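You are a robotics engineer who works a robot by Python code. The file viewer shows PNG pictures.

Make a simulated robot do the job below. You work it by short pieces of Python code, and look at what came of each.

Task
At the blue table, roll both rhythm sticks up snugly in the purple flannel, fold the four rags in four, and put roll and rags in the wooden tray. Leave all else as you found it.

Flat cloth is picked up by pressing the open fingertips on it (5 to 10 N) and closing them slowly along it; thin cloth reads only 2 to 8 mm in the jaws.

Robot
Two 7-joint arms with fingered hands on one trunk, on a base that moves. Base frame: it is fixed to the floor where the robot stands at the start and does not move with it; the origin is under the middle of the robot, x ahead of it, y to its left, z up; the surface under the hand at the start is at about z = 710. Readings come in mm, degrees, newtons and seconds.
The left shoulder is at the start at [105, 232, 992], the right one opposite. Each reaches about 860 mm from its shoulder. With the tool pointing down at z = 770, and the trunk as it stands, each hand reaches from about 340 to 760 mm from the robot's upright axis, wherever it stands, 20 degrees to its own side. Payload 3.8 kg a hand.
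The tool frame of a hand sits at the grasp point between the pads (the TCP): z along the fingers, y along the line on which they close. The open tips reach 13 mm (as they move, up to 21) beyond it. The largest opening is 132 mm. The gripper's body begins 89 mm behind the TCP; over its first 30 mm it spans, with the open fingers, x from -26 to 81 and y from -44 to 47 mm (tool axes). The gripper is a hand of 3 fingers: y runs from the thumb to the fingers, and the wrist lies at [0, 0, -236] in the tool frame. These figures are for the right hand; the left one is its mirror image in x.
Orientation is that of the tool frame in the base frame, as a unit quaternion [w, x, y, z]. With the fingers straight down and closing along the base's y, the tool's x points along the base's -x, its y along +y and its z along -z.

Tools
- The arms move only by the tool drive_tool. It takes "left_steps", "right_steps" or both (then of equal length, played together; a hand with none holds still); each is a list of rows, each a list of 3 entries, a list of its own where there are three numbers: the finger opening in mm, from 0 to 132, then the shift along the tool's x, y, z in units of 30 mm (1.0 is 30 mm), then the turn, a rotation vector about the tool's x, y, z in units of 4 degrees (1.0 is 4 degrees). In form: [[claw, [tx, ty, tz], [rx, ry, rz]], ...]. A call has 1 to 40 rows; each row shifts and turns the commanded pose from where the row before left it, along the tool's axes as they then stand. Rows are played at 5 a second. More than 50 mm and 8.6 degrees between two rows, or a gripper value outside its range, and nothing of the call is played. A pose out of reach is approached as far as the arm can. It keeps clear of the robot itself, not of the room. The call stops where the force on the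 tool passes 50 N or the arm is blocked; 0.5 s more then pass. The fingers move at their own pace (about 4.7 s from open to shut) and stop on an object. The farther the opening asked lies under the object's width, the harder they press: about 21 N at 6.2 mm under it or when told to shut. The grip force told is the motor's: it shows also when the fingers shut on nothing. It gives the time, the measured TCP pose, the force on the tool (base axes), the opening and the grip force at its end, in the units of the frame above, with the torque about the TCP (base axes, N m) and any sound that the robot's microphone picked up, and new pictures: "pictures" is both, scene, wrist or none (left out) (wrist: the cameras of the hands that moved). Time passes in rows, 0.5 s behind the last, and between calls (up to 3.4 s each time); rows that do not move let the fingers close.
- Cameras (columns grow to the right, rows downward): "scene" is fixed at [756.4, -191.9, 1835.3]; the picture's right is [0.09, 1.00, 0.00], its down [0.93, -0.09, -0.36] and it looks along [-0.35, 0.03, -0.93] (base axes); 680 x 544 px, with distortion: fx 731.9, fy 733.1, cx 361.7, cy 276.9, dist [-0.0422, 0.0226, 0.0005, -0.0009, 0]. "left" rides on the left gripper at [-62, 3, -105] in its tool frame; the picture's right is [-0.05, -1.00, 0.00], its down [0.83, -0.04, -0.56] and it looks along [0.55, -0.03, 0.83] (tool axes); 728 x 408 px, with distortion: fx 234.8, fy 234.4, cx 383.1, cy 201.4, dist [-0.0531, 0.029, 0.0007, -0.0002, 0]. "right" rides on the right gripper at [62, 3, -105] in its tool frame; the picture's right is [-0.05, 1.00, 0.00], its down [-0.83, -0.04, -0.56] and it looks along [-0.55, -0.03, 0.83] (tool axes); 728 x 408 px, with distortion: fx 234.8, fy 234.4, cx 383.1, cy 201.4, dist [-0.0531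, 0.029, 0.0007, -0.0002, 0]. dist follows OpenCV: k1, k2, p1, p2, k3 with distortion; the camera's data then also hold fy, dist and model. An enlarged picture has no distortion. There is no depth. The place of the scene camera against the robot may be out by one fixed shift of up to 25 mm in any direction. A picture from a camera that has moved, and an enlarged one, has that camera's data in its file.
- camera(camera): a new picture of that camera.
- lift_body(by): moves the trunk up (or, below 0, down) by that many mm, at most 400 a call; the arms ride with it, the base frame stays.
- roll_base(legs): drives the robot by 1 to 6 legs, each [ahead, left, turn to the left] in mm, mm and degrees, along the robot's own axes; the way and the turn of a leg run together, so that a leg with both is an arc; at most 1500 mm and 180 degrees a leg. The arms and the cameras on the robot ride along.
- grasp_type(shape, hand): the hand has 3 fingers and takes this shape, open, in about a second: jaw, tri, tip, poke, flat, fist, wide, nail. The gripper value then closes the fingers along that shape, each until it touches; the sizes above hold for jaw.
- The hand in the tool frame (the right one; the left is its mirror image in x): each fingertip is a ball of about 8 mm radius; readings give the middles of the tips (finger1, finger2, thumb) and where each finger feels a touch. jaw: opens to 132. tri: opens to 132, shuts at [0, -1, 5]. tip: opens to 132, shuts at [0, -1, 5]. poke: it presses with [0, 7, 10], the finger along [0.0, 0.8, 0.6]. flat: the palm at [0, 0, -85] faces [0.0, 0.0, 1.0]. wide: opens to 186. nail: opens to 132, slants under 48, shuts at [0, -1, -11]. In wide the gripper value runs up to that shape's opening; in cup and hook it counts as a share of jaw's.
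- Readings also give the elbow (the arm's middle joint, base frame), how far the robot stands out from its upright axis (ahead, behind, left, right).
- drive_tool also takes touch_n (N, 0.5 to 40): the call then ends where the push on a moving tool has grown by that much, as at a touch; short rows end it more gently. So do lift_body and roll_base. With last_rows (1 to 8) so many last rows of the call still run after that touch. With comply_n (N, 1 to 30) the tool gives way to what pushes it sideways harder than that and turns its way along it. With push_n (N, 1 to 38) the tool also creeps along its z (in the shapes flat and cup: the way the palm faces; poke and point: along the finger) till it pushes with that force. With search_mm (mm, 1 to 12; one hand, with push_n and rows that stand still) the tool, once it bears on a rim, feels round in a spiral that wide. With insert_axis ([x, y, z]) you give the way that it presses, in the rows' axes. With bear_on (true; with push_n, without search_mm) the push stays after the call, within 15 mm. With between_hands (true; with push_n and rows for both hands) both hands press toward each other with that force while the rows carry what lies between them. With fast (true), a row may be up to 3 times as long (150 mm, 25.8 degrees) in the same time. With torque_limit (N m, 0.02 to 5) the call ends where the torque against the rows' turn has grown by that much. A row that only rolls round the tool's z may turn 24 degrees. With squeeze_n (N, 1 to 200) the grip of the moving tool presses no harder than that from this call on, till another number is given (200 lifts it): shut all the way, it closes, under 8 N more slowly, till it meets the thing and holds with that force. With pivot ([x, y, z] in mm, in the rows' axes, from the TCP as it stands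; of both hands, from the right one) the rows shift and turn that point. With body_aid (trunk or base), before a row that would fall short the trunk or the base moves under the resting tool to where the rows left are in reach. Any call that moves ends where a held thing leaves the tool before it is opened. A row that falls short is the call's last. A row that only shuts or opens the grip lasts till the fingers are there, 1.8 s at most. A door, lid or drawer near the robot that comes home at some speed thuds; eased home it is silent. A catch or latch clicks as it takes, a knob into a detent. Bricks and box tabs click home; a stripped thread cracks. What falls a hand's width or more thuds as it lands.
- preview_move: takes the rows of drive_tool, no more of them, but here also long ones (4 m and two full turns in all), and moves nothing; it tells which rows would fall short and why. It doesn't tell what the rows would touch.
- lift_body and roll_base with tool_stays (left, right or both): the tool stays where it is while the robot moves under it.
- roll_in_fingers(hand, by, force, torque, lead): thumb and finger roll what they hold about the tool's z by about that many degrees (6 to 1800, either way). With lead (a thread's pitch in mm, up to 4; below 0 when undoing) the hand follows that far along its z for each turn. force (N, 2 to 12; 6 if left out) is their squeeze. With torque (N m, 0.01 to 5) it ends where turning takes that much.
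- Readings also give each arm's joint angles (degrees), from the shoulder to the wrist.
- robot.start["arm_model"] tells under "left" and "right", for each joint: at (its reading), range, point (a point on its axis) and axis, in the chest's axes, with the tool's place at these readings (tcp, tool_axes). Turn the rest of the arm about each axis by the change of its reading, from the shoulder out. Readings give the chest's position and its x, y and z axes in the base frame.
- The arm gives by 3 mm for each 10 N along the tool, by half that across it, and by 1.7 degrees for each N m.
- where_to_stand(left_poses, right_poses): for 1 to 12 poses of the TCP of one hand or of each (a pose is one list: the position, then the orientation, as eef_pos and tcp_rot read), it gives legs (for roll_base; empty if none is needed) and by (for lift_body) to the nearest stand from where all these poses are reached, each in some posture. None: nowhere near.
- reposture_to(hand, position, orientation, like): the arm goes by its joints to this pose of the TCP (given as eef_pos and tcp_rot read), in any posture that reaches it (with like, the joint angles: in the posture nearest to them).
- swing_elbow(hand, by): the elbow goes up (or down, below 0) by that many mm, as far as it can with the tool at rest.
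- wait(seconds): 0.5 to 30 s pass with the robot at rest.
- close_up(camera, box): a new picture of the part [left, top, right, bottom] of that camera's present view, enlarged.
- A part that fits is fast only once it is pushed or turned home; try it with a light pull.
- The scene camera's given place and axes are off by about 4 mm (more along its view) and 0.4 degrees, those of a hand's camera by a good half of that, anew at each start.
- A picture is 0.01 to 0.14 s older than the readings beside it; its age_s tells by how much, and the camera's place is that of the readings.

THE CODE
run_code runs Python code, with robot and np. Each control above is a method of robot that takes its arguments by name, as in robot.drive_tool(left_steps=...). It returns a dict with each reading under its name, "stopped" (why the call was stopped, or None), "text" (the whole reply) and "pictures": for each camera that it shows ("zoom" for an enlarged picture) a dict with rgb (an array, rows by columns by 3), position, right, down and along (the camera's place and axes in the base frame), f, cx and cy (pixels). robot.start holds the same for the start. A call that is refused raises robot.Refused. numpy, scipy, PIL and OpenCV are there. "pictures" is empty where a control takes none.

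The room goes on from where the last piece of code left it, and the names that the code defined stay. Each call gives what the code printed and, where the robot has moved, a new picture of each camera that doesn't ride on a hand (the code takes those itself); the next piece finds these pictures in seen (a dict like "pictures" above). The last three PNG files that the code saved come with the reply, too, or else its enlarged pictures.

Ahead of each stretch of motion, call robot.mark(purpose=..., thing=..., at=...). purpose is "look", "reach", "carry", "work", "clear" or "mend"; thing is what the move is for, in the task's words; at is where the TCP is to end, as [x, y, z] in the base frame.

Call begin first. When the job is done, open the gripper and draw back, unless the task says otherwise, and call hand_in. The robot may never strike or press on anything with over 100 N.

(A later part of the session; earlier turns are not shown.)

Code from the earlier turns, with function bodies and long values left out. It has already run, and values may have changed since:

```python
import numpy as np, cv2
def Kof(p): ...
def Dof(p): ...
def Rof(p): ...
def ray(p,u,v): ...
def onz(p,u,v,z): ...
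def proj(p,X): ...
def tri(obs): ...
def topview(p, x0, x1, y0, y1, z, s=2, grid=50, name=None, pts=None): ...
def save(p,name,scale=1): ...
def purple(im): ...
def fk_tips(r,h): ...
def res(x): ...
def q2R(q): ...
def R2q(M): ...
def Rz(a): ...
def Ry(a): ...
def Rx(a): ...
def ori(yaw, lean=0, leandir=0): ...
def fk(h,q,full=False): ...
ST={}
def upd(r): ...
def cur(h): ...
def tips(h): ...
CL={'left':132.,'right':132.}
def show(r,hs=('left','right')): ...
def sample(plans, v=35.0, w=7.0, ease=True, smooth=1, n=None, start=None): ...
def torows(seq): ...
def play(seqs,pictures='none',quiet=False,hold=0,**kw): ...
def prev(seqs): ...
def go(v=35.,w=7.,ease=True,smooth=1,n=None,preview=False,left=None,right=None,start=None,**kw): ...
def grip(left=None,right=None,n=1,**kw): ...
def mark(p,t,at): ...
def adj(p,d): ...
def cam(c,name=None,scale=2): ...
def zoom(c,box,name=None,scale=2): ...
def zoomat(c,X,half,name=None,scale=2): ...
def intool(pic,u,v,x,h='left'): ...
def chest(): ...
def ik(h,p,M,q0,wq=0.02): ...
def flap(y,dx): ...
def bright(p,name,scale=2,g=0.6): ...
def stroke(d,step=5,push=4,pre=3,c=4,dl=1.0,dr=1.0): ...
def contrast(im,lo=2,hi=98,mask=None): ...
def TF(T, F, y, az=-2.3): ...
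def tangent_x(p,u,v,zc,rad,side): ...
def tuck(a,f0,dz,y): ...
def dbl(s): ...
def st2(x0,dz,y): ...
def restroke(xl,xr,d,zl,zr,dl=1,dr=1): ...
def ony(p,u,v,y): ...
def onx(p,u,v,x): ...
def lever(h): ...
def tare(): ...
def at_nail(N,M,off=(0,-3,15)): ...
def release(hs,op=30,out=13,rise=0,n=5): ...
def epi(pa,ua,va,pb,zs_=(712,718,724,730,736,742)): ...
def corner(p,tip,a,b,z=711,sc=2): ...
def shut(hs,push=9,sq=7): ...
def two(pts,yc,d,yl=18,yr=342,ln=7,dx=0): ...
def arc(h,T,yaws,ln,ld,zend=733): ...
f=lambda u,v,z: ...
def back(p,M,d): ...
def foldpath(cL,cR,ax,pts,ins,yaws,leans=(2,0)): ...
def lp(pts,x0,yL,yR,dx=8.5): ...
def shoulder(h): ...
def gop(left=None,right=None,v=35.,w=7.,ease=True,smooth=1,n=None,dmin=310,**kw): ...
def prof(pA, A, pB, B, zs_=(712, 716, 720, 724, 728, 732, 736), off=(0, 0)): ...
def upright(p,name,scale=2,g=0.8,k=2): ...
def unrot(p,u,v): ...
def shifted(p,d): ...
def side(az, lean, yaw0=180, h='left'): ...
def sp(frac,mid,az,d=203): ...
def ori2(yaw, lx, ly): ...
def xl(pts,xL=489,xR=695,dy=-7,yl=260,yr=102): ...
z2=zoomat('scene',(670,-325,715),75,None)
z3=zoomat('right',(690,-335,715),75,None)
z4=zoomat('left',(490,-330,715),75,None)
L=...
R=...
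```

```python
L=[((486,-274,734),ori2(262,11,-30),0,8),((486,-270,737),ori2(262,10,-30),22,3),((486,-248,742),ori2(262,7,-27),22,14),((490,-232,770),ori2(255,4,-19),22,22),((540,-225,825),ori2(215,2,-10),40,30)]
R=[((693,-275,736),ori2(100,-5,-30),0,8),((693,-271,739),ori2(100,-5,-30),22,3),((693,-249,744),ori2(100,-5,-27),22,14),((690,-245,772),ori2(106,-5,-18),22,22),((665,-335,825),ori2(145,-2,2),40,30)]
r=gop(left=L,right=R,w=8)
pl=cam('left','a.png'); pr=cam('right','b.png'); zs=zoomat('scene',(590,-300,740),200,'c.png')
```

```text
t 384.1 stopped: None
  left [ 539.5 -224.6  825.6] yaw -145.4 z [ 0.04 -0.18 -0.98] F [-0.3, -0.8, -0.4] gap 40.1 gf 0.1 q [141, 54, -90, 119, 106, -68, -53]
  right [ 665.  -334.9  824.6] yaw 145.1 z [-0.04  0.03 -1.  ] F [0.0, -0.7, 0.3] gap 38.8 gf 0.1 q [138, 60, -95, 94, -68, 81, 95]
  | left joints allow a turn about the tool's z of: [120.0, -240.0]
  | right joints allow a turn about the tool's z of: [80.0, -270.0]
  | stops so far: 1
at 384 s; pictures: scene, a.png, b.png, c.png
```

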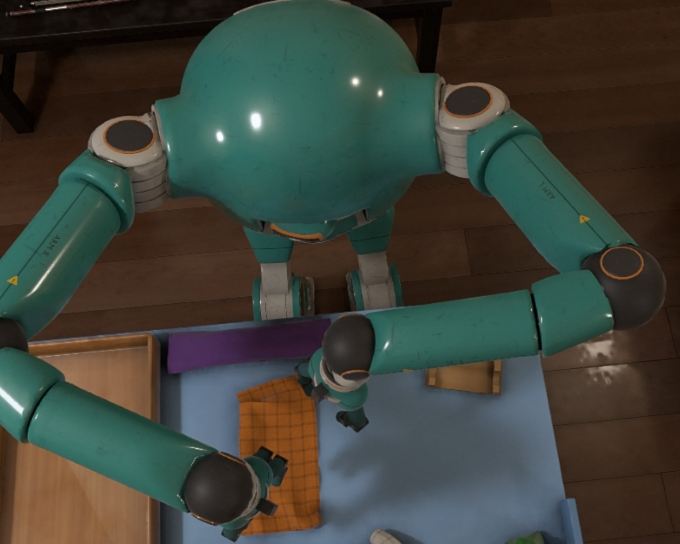

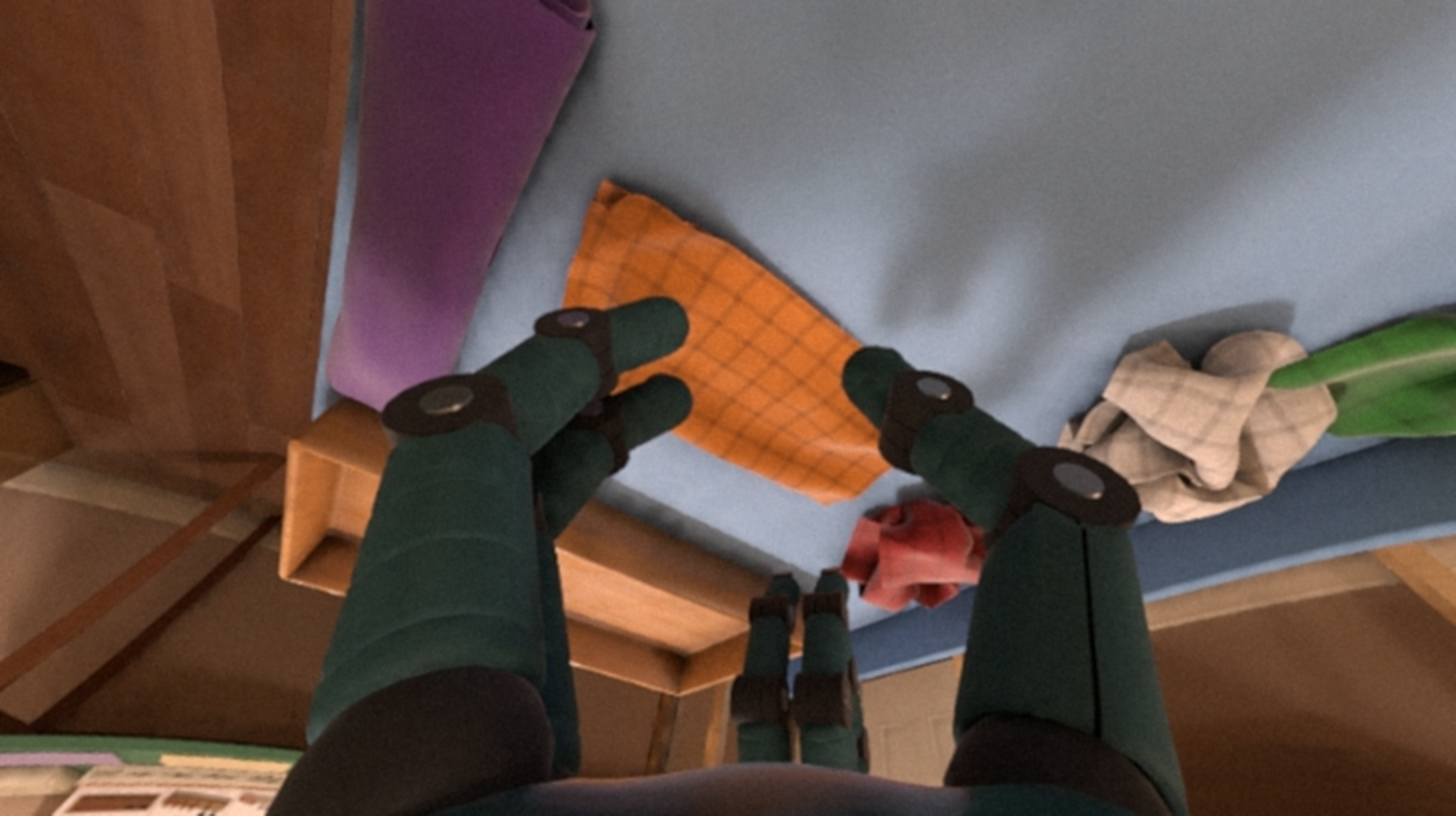

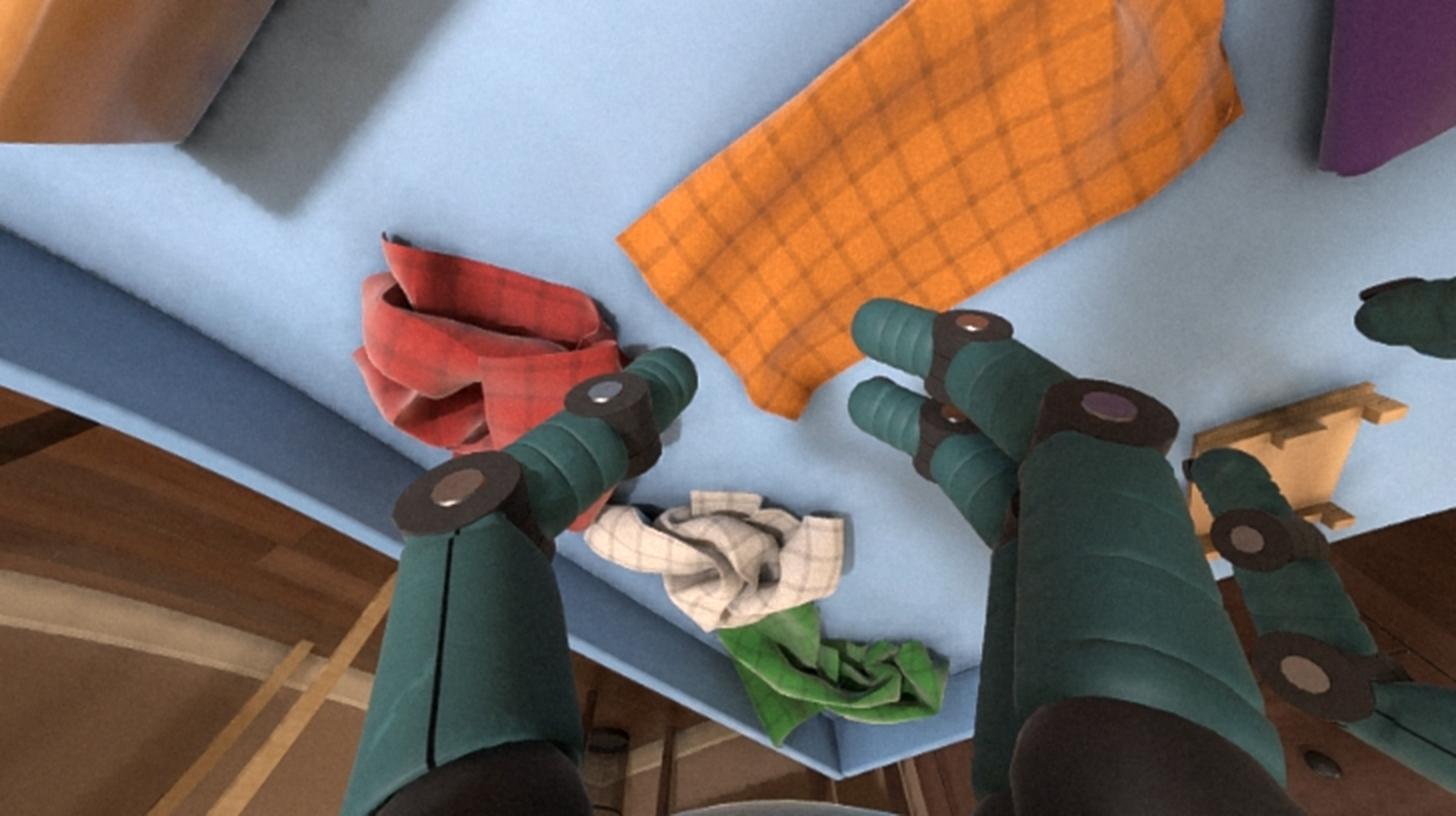

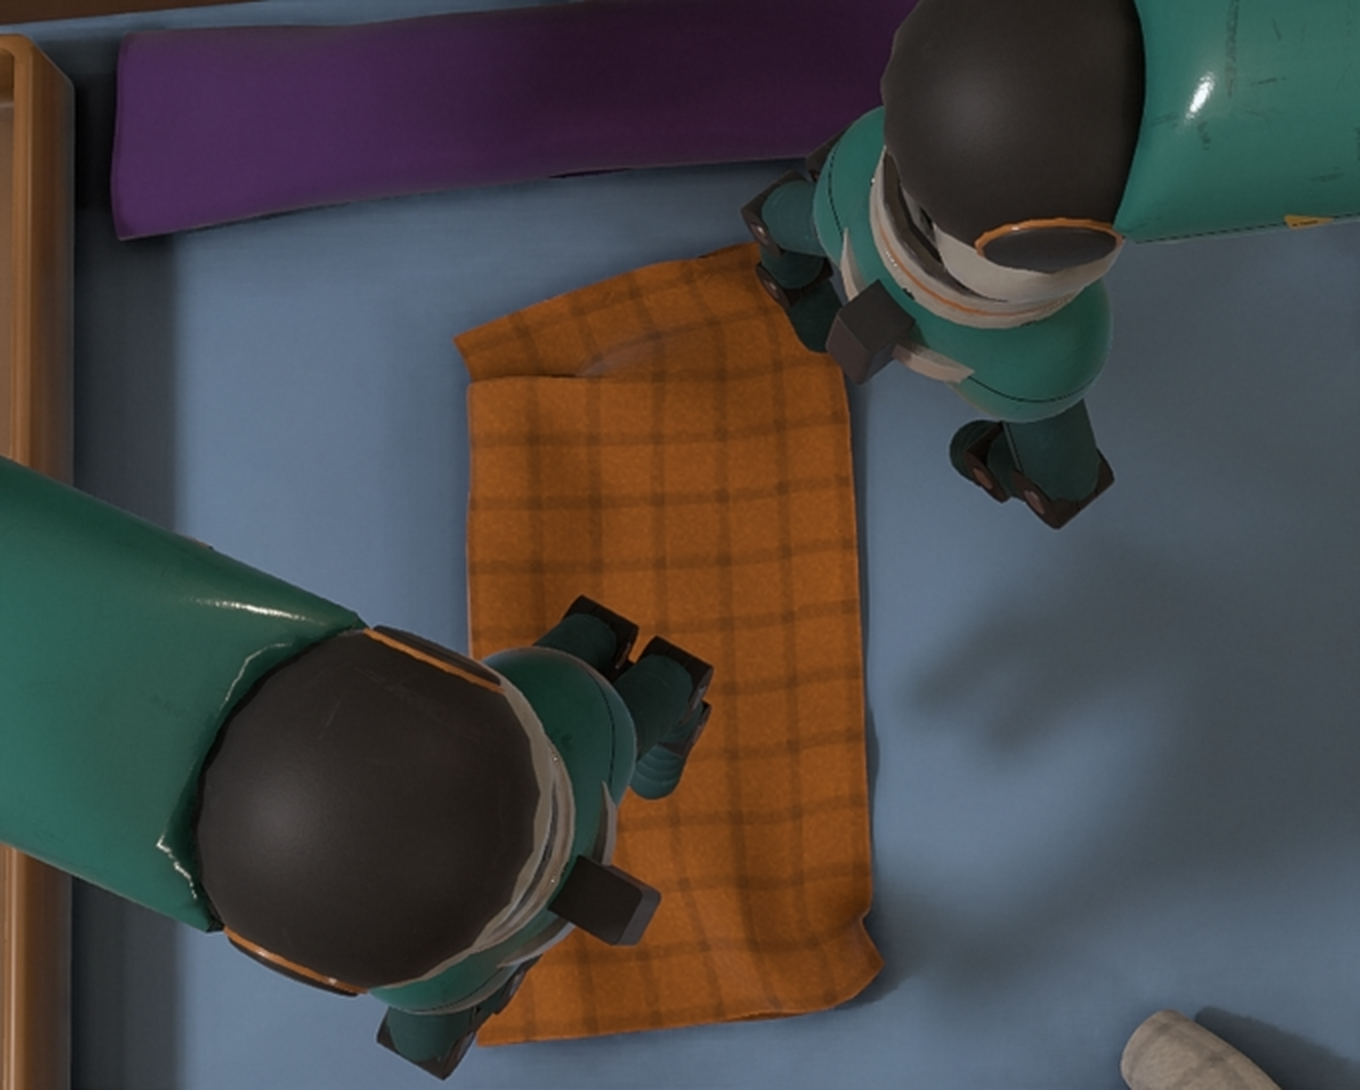

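```python
P_h1=pl;P_h2=pr
print('near corner L',onz(pl,610/2,181/2,711).round(1),'R',onz(pr,1243/2,115/2,711).round(1))
print('far fold L',onz(pl,828/2,504/2,713).round(1),'R',onz(pr,617/2,238/2,713).round(1),'S',onz(zs,478/2,1045/2,712).round(1))
for uv in [(468,632),(862,607),(455,338),(884,965)]: print(uv,onz(zs,uv[0]/2,uv[1]/2,712).round(1))
L=[((586,-265,790),ori2(185,-2,-8),50),((587,-278,727),ori2(180,-2.2,-7),50)]
R=[((602,-372,790),ori2(175,-2,8),50),((596,-356,728),ori2(180,-2.2,7),50)]
r=go(left=L,right=R,v=30,preview=True)
```

```text
near corner L [ 471.7 -262.7  711. ] R [ 469.1 -251.9  711. ]
far fold L [ 698.7 -370.8  713. ] R [ 707.8 -378.7  713. ] S [ 701.6 -371.   712. ]
(468, 632) [ 583.1 -368.8  712. ]
(862, 607) [ 588.1 -249.2  712. ]
(455, 338) [ 492.6 -368.9  712. ]
(884, 965) [ 691.8 -251.3  712. ]
preview: every row is in reach
left fingertips at the last pose, as now bent (base frame): [[559.0, -267.0, 721.0], [559.0, -290.0, 724.0], [616.0, -278.0, 721.0]]
right fingertips at the last pose, as now bent (base frame): [[568.0, -368.0, 723.0], [568.0, -344.0, 726.0], [625.0, -356.0, 723.0]]
at 384 s; pictures: scene
```

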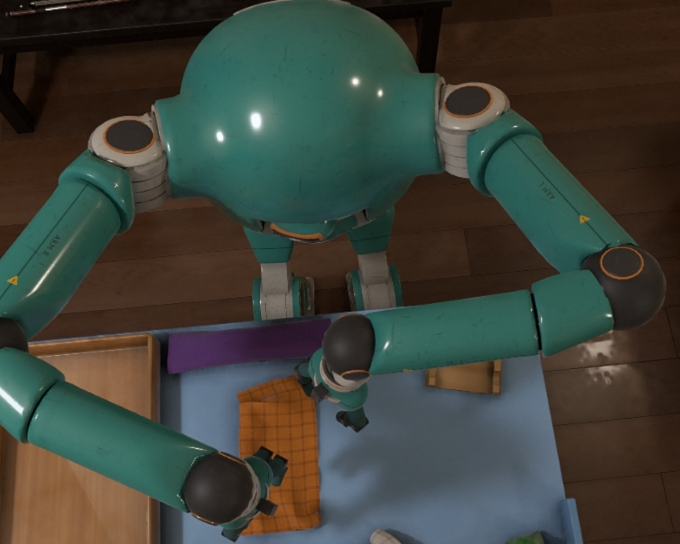

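```python
L=[((582,-262,790),ori2(186,-2,-8),50),((588,-276,728),ori2(178,-2.2,-7),50)]
R=[((602,-368,790),ori2(172,-2,8),50),((590,-358,729),ori2(178,-2.2,7),50)]
mark('reach','orange rag (middle line for second fold)',(588,-276,728))
r=gop(left=L,right=R,v=26,w=8)
pl=cam('left','a.png'); pr=cam('right','b.png'); zs=zoomat('scene',(590,-300,740),200,'c.png')
```

```text
t 386.2 stopped: None
  left [ 588.1 -276.2  727.3] yaw 177.7 z [-0.04 -0.12 -0.99] F [-0.3, -0.6, -0.2] gap 49.6 gf 0.0 q [130, 38, -92, 98, 101, -68, -98]
  right [ 590.4 -358.7  729.3] yaw 178.3 z [-0.04  0.12 -0.99] F [-0.1, -0.7, 0.5] gap 49.4 gf 0.0 q [127, 70, -97, 116, -80, 66, 72]
  | left joints allow a turn about the tool's z of: [70.0, -300.0]
  | right joints allow a turn about the tool's z of: [100.0, -240.0]
  | stops so far: 1
at 386 s; pictures: scene, a.png, b.png, c.png
```

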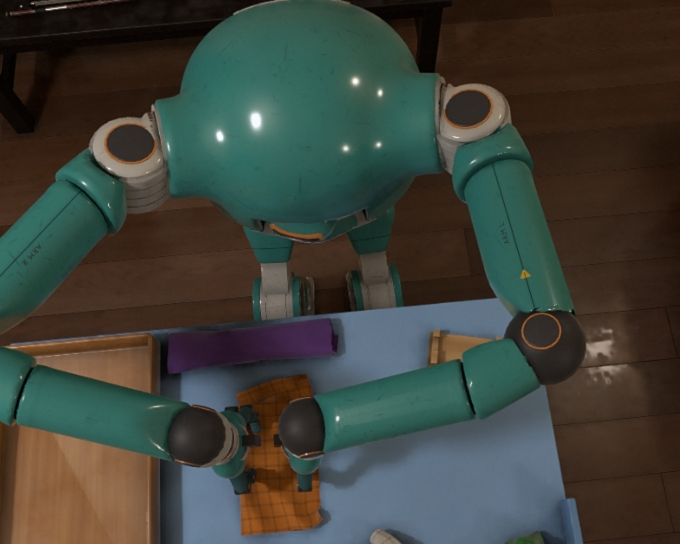

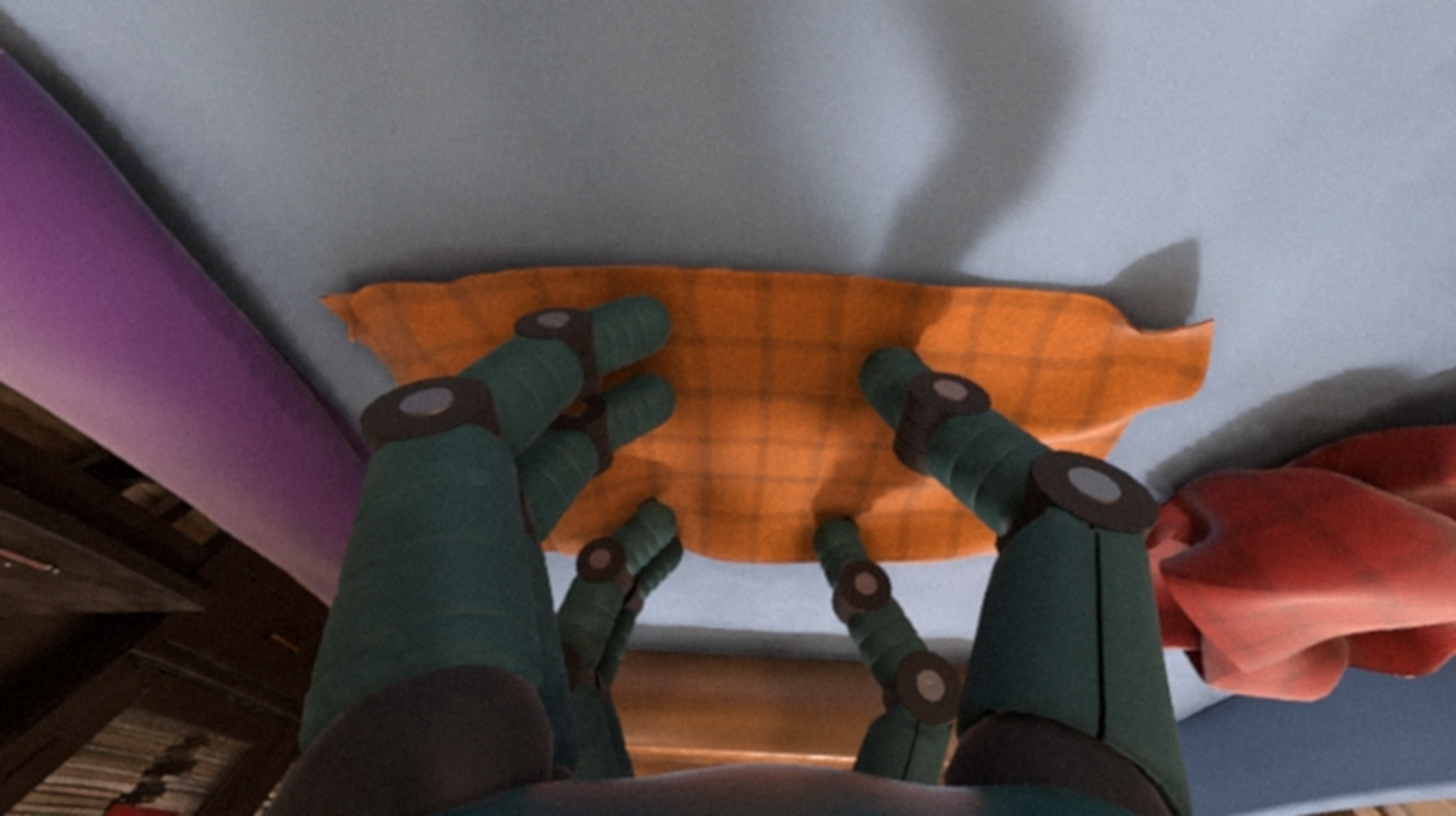

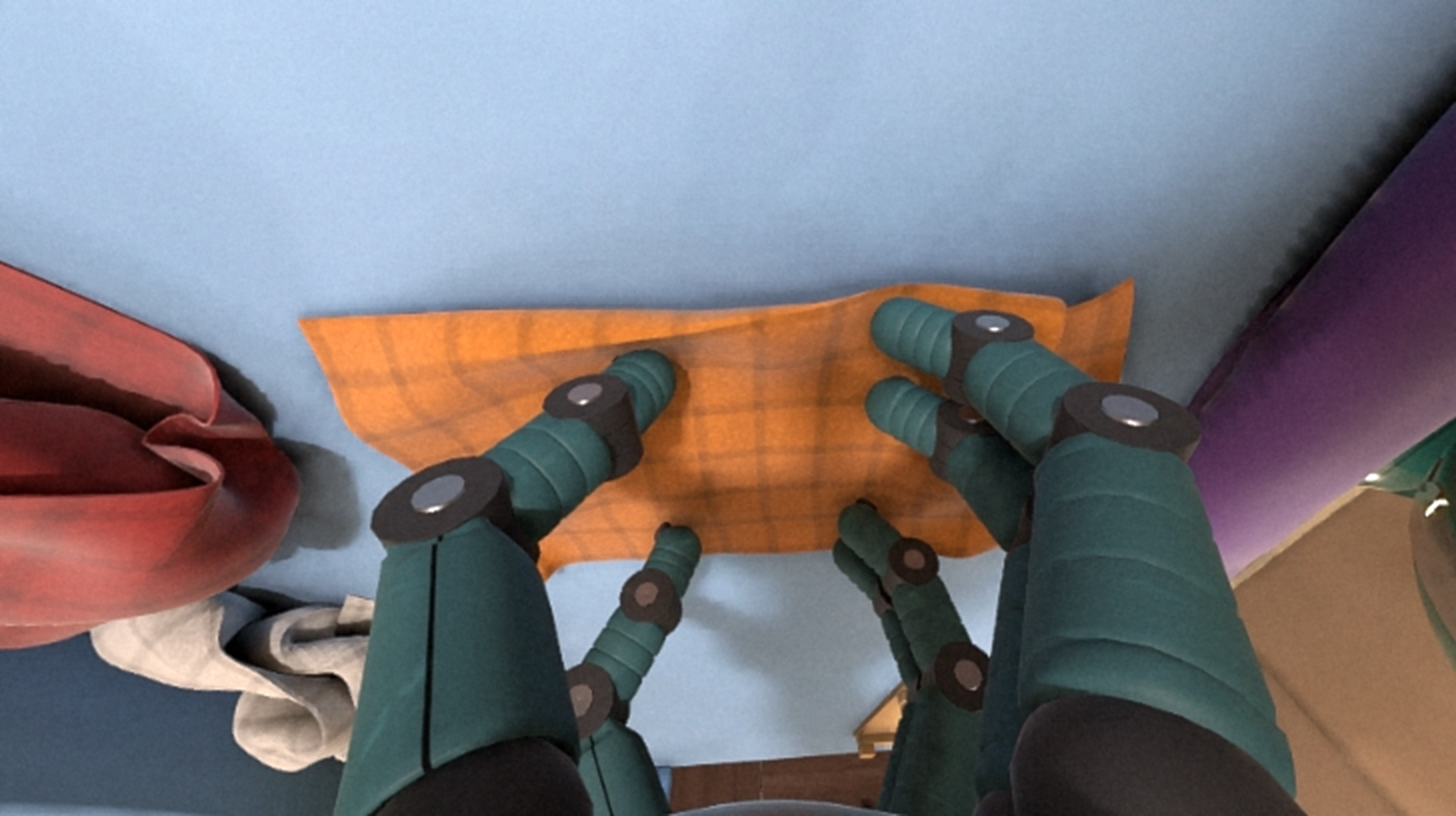

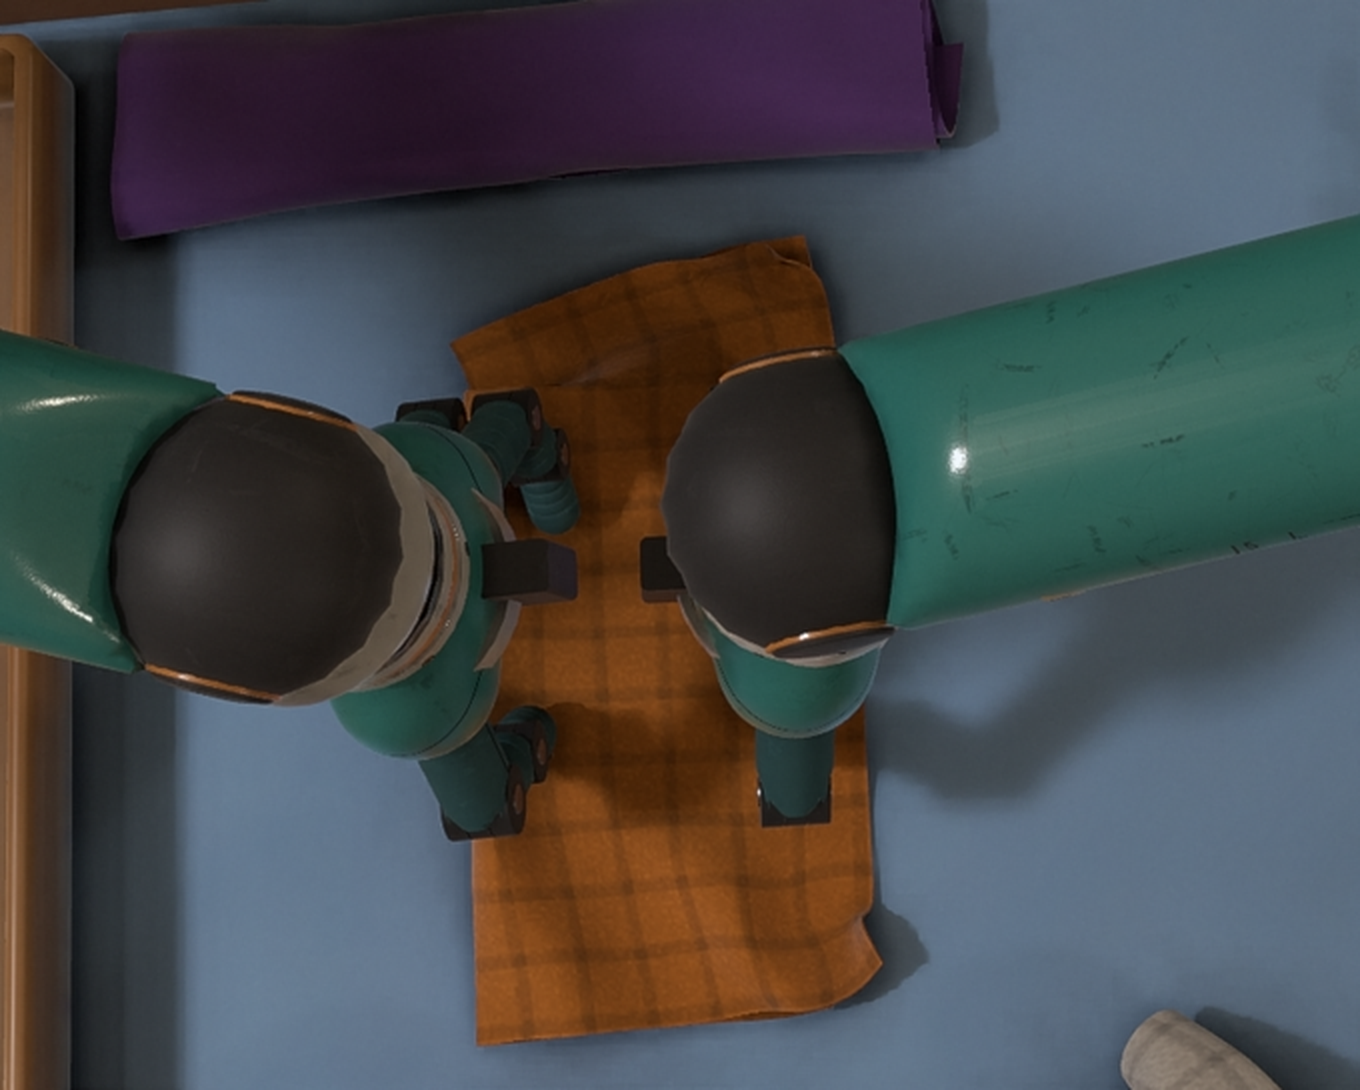

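```python
tare()
mark('work','orange rag (pinch up the middle line)',(588,-276,722))
r=grip(left=50,right=50,n=4,push_n=9)
print(lever('left'),'|',lever('right'))
print([ (k,v) for k,v in r.items() if 'touch' in k])
```

```text
t 387.6 stopped: None
  left [ 588.1 -276.8  724.1] yaw 177.8 z [-0.04 -0.12 -0.99] F [-0.6, 1.4, 10.3] gap 49.8 gf 0.1 q [129, 38, -92, 98, 100, -68, -97]
  right [ 590.5 -357.5  725.8] yaw 178.1 z [-0.03  0.12 -0.99] F [0.3, -2.0, 7.5] gap 50.4 gf 0.2 q [127, 70, -97, 117, -81, 66, 73]
  | left_mean force: [-0.47, 0.9, 7.45]
  | left_touch: [-, -, [-5.3, -37.4, 14.0]]
  | right_mean force: [0.1, -1.67, 6.05]
  | right_touch: [-, -, [5.0, -39.1, 12.8]]
  | left joints allow a turn about the tool's z of: [70.0, -300.0]
  | right joints allow a turn about the tool's z of: [100.0, -240.0]
  | stops so far: 1
Fz 10.3 lever y -11 x -9 | Fz 7.5 lever y -30 x 4
[('left_touch', [None, None, [-5.3, -37.4, 14.0]]), ('right_touch', [None, None, [5.0, -39.1, 12.8]])]
at 388 s; pictures: scene
```

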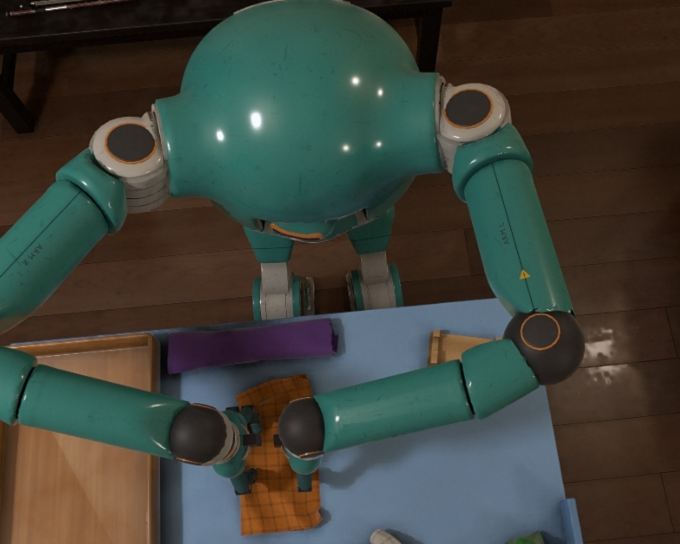

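```python
pL,_=cur('left'); pR,_=cur('right')
def tilt(dl,dr,push=9,n=2):
    a={}
    for h,d in (('left',dl),('right',dr)):
        if d is not None: a[h+'_steps']=[[CL[h],[0,0,0],[d/4,0,0]]]+[[CL[h],[0,0,0],[0,0,0]]]*n
    r=upd(robot.drive_tool(**a,push_n=push)); show(r,[k[:-6] for k in a]); print(' | '.join(lever(k[:-6]) for k in a)); return r
# +x rotation turns tool y toward +z (down): fingers lower
r=tilt(0.6,1.6)
```

```text
t 388.7 stopped: None
  left [ 587.1 -276.5  725. ] yaw 177.9 z [-0.03 -0.12 -0.99] F [-0.1, 1.1, 8.7] gap 48.6 gf 0.1 q [130, 38, -93, 98, 100, -68, -97]
  right [ 590.  -357.4  725.8] yaw 178.0 z [-0.01  0.12 -0.99] F [-0.3, -2.1, 8.8] gap 49.6 gf 0.1 q [127, 70, -97, 118, -83, 65, 74]
  | left_mean force: [-0.66, 1.36, 9.39]
  | right_mean force: [-0.42, -2.16, 8.65]
  | right_touch: [[15.5, 32.6, 13.1], -, [5.0, -38.1, 14.0]]
  | left joints allow a turn about the tool's z of: [70.0, -300.0]
  | right joints allow a turn about the tool's z of: [100.0, -240.0]
  | stops so far: 1
Fz 8.7 lever y 29 x -11 | Fz 8.8 lever y 4 x 9
at 389 s; pictures: scene
```

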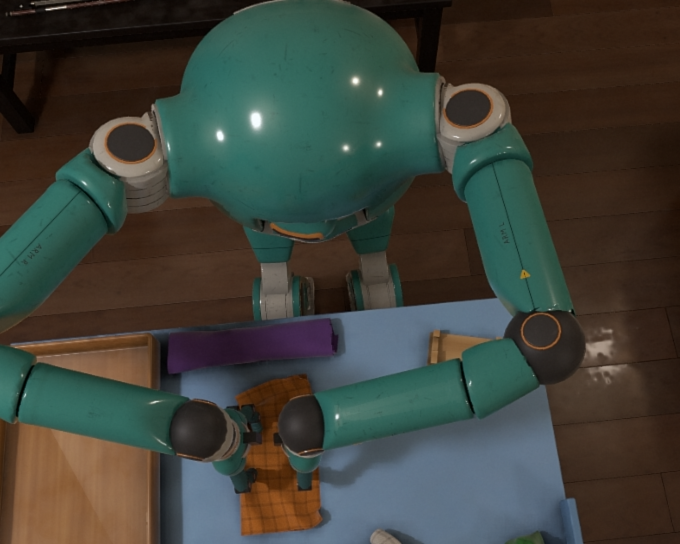

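```python
r=tilt(-0.35,0,n=1)
ok=shut(['left','right'],push=9,sq=7)
zl1=zoomat('left',cur('left')[0]+[0,10,-5],70); bright(zl1,'a.png',2,0.8)
zr1=zoomat('right',cur('right')[0]+[0,-10,-5],70); bright(zr1,'b.png',2,0.9)
zs=zoomat('scene',(590,-300,740),200,'c.png')
```

```text
t 389.6 stopped: None
  left [ 587.5 -276.4  724.5] yaw 177.9 z [-0.04 -0.12 -0.99] F [0.6, 0.2, 7.9] gap 50.5 gf 0.0 q [130, 38, -92, 98, 100, -68, -97]
  right [ 590.1 -357.4  725.7] yaw 178.0 z [-0.01  0.12 -0.99] F [0.1, -2.0, 8.6] gap 49.9 gf 0.0 q [127, 70, -97, 118, -82, 66, 74]
  | right_touch: [[16.2, 32.3, 14.7], -, [4.3, -37.8, 14.5]]
  | left joints allow a turn about the tool's z of: [70.0, -300.0]
  | right joints allow a turn about the tool's z of: [100.0, -240.0]
  | stops so far: 1
Fz 7.9 lever y 30 x -12 | Fz 8.6 lever y 9 x 8
t 392.5 stopped: None
  left [ 587.6 -277.9  724.3] yaw 177.9 z [-0.03 -0.12 -0.99] F [-0.6, -1.1, 8.4] gap 6.1 gf 6.8 q [130, 38, -92, 98, 100, -68, -97]
  right [ 589.5 -356.5  724.9] yaw 178.1 z [-0.01  0.12 -0.99] F [0.0, 0.6, 7.1] gap 7.0 gf 7.2 q [127, 70, -97, 118, -83, 65, 74]
  | left_mean force: [-0.84, -1.07, 8.29]
  | left_touch: [-, -, [-5.6, -9.7, 14.6]]
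  | right_mean force: [-0.18, 0.62, 6.79]
  | right_touch: [[16.8, 21.9, 12.6], [-7.4, 4.7, 16.3], -]
  | left joints allow a turn about the tool's z of: [70.0, -300.0]
  | right joints allow a turn about the tool's z of: [100.0, -240.0]
  | stops so far: 1
at 393 s; pictures: scene, a.png, b.png, c.png
```

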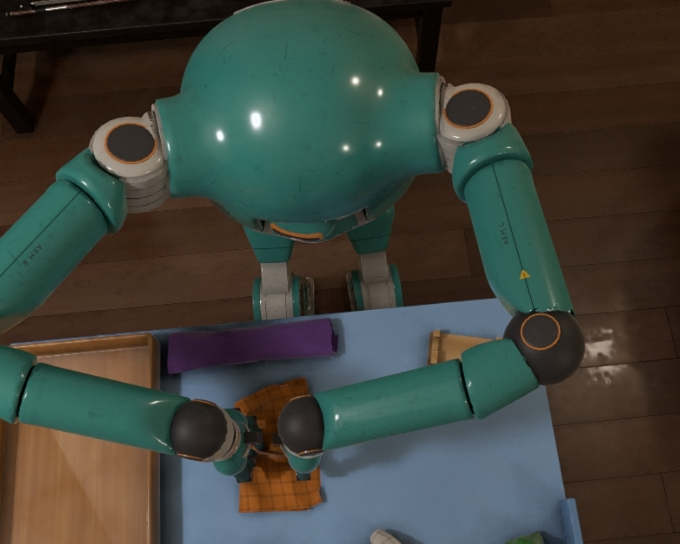

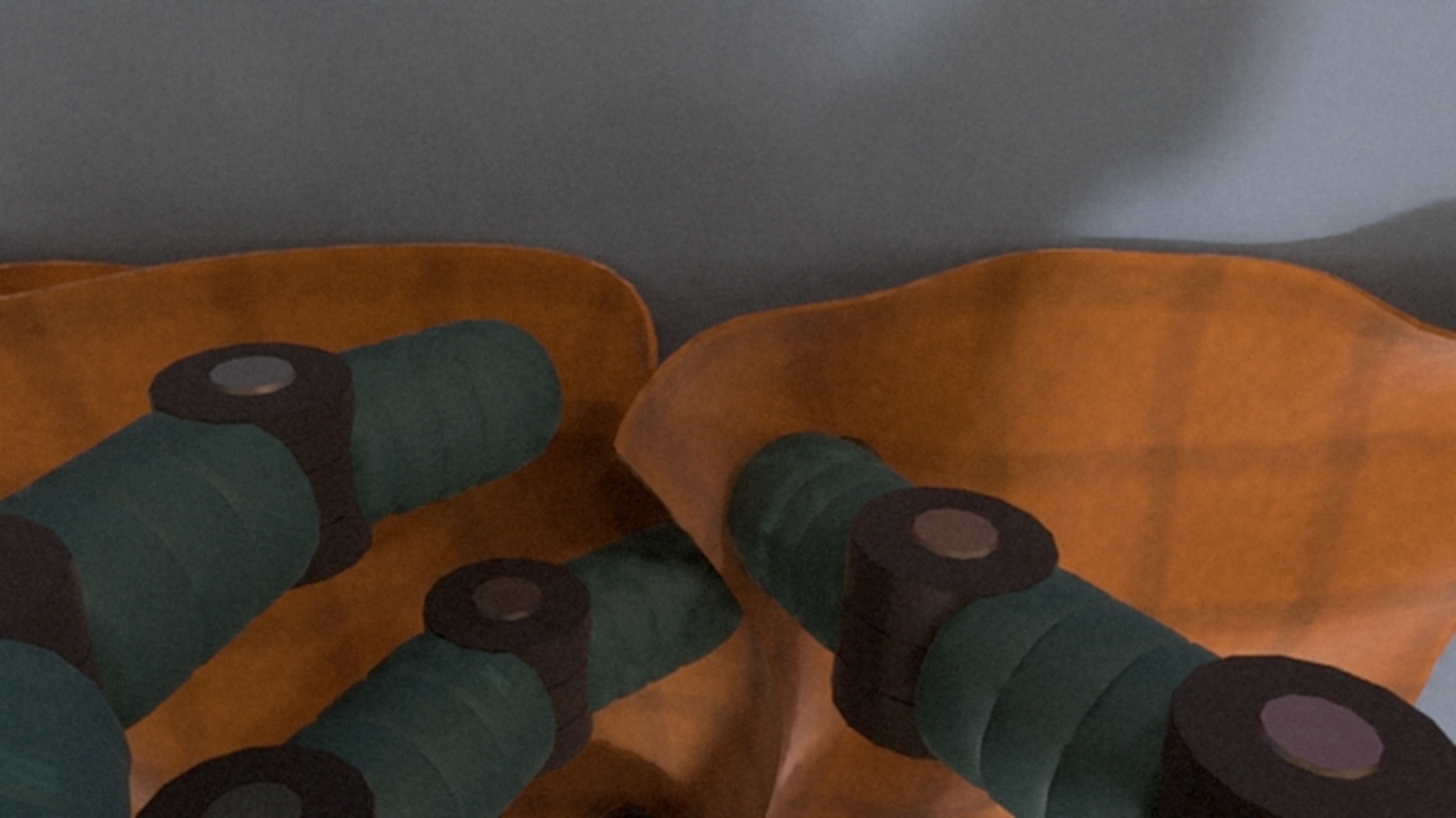

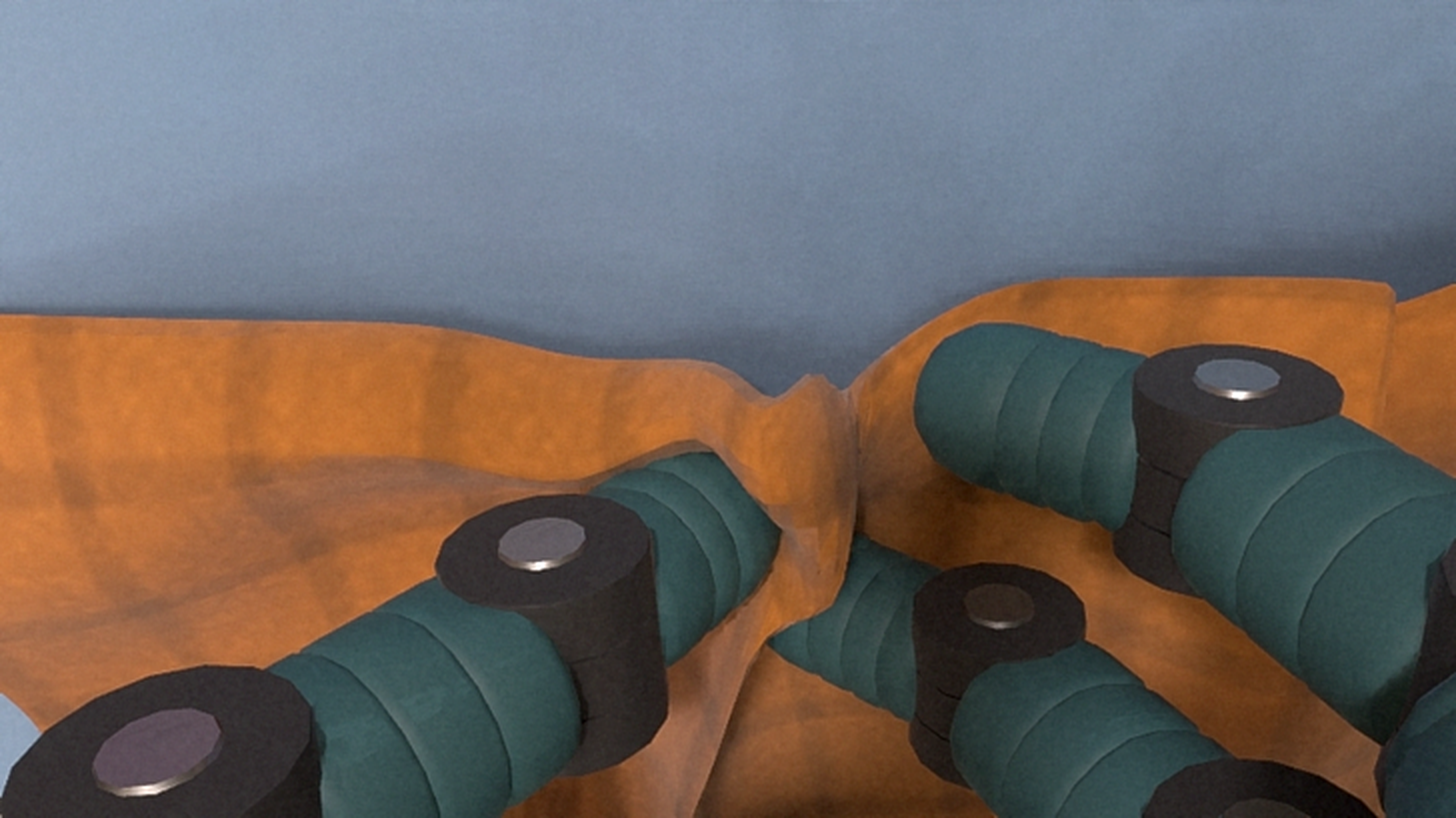

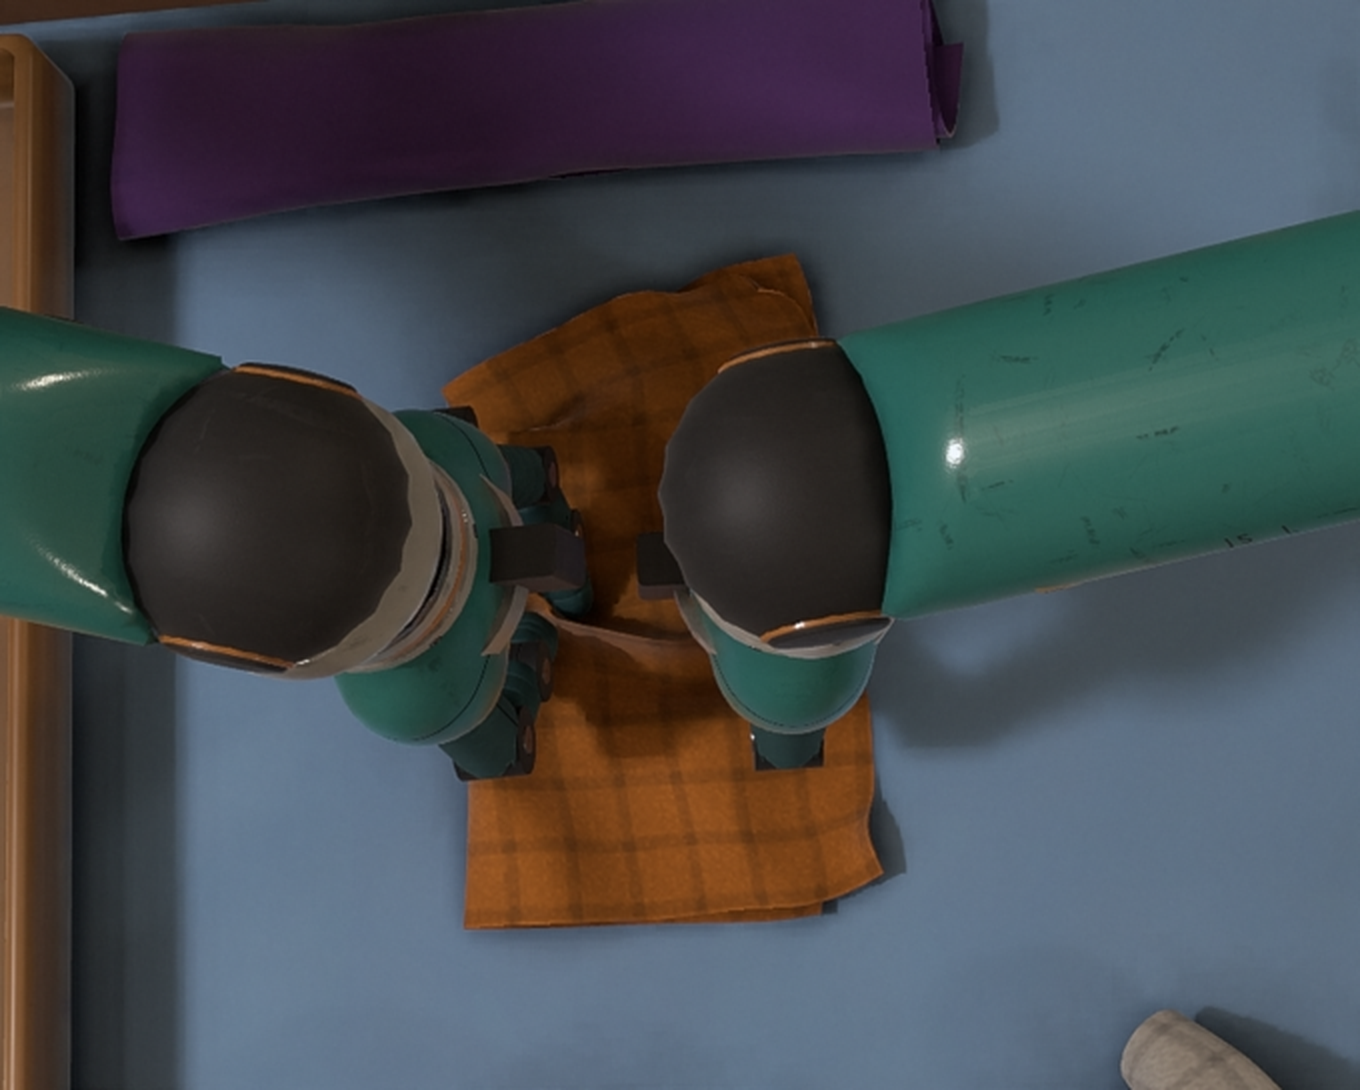

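```python
r=grip(left=0,right=0,n=2,push_n=6,squeeze_n=15)
print(np.array(ST['left_fingertips']).round(1),np.array(ST['right_fingertips']).round(1))
zl1=zoomat('left',cur('left')[0]+[0,10,-5],70); bright(zl1,'a.png',2,0.8)
zr1=zoomat('right',cur('right')[0]+[0,-10,-5],70); bright(zr1,'b.png',2,0.9)
zs=zoomat('scene',(590,-300,740),200,'c.png')
```

```text
t 393.4 stopped: None
  left [ 587.5 -278.4  723.9] yaw 177.7 z [-0.03 -0.12 -0.99] F [-0.5, -1.9, 6.1] gap 3.4 gf 14.3 q [129, 38, -92, 98, 100, -68, -97]
  right [ 590.2 -355.9  724.9] yaw 178.2 z [-0.01  0.12 -0.99] F [0.4, 1.2, 6.8] gap 3.1 gf 15.1 q [127, 70, -97, 118, -82, 65, 74]
  | left_mean force: [-0.65, -1.99, 6.36]
  | right_mean force: [-0.23, 1.31, 6.49]
  | right_touch: [-, [-7.6, 5.1, 17.0], -]
  | left joints allow a turn about the tool's z of: [70.0, -300.0]
  | right joints allow a turn about the tool's z of: [100.0, -240.0]
  | stops so far: 1
[[-12.6  16.6   2.3]
 [ 11.6   6.    6.7]
 [  0.   -6.8   4.1]] [[ 12.   18.    3. ]
 [-12.2   5.8   7.5]
 [  0.   -4.9   2.6]]
at 393 s; pictures: scene, a.png, b.png, c.png
```

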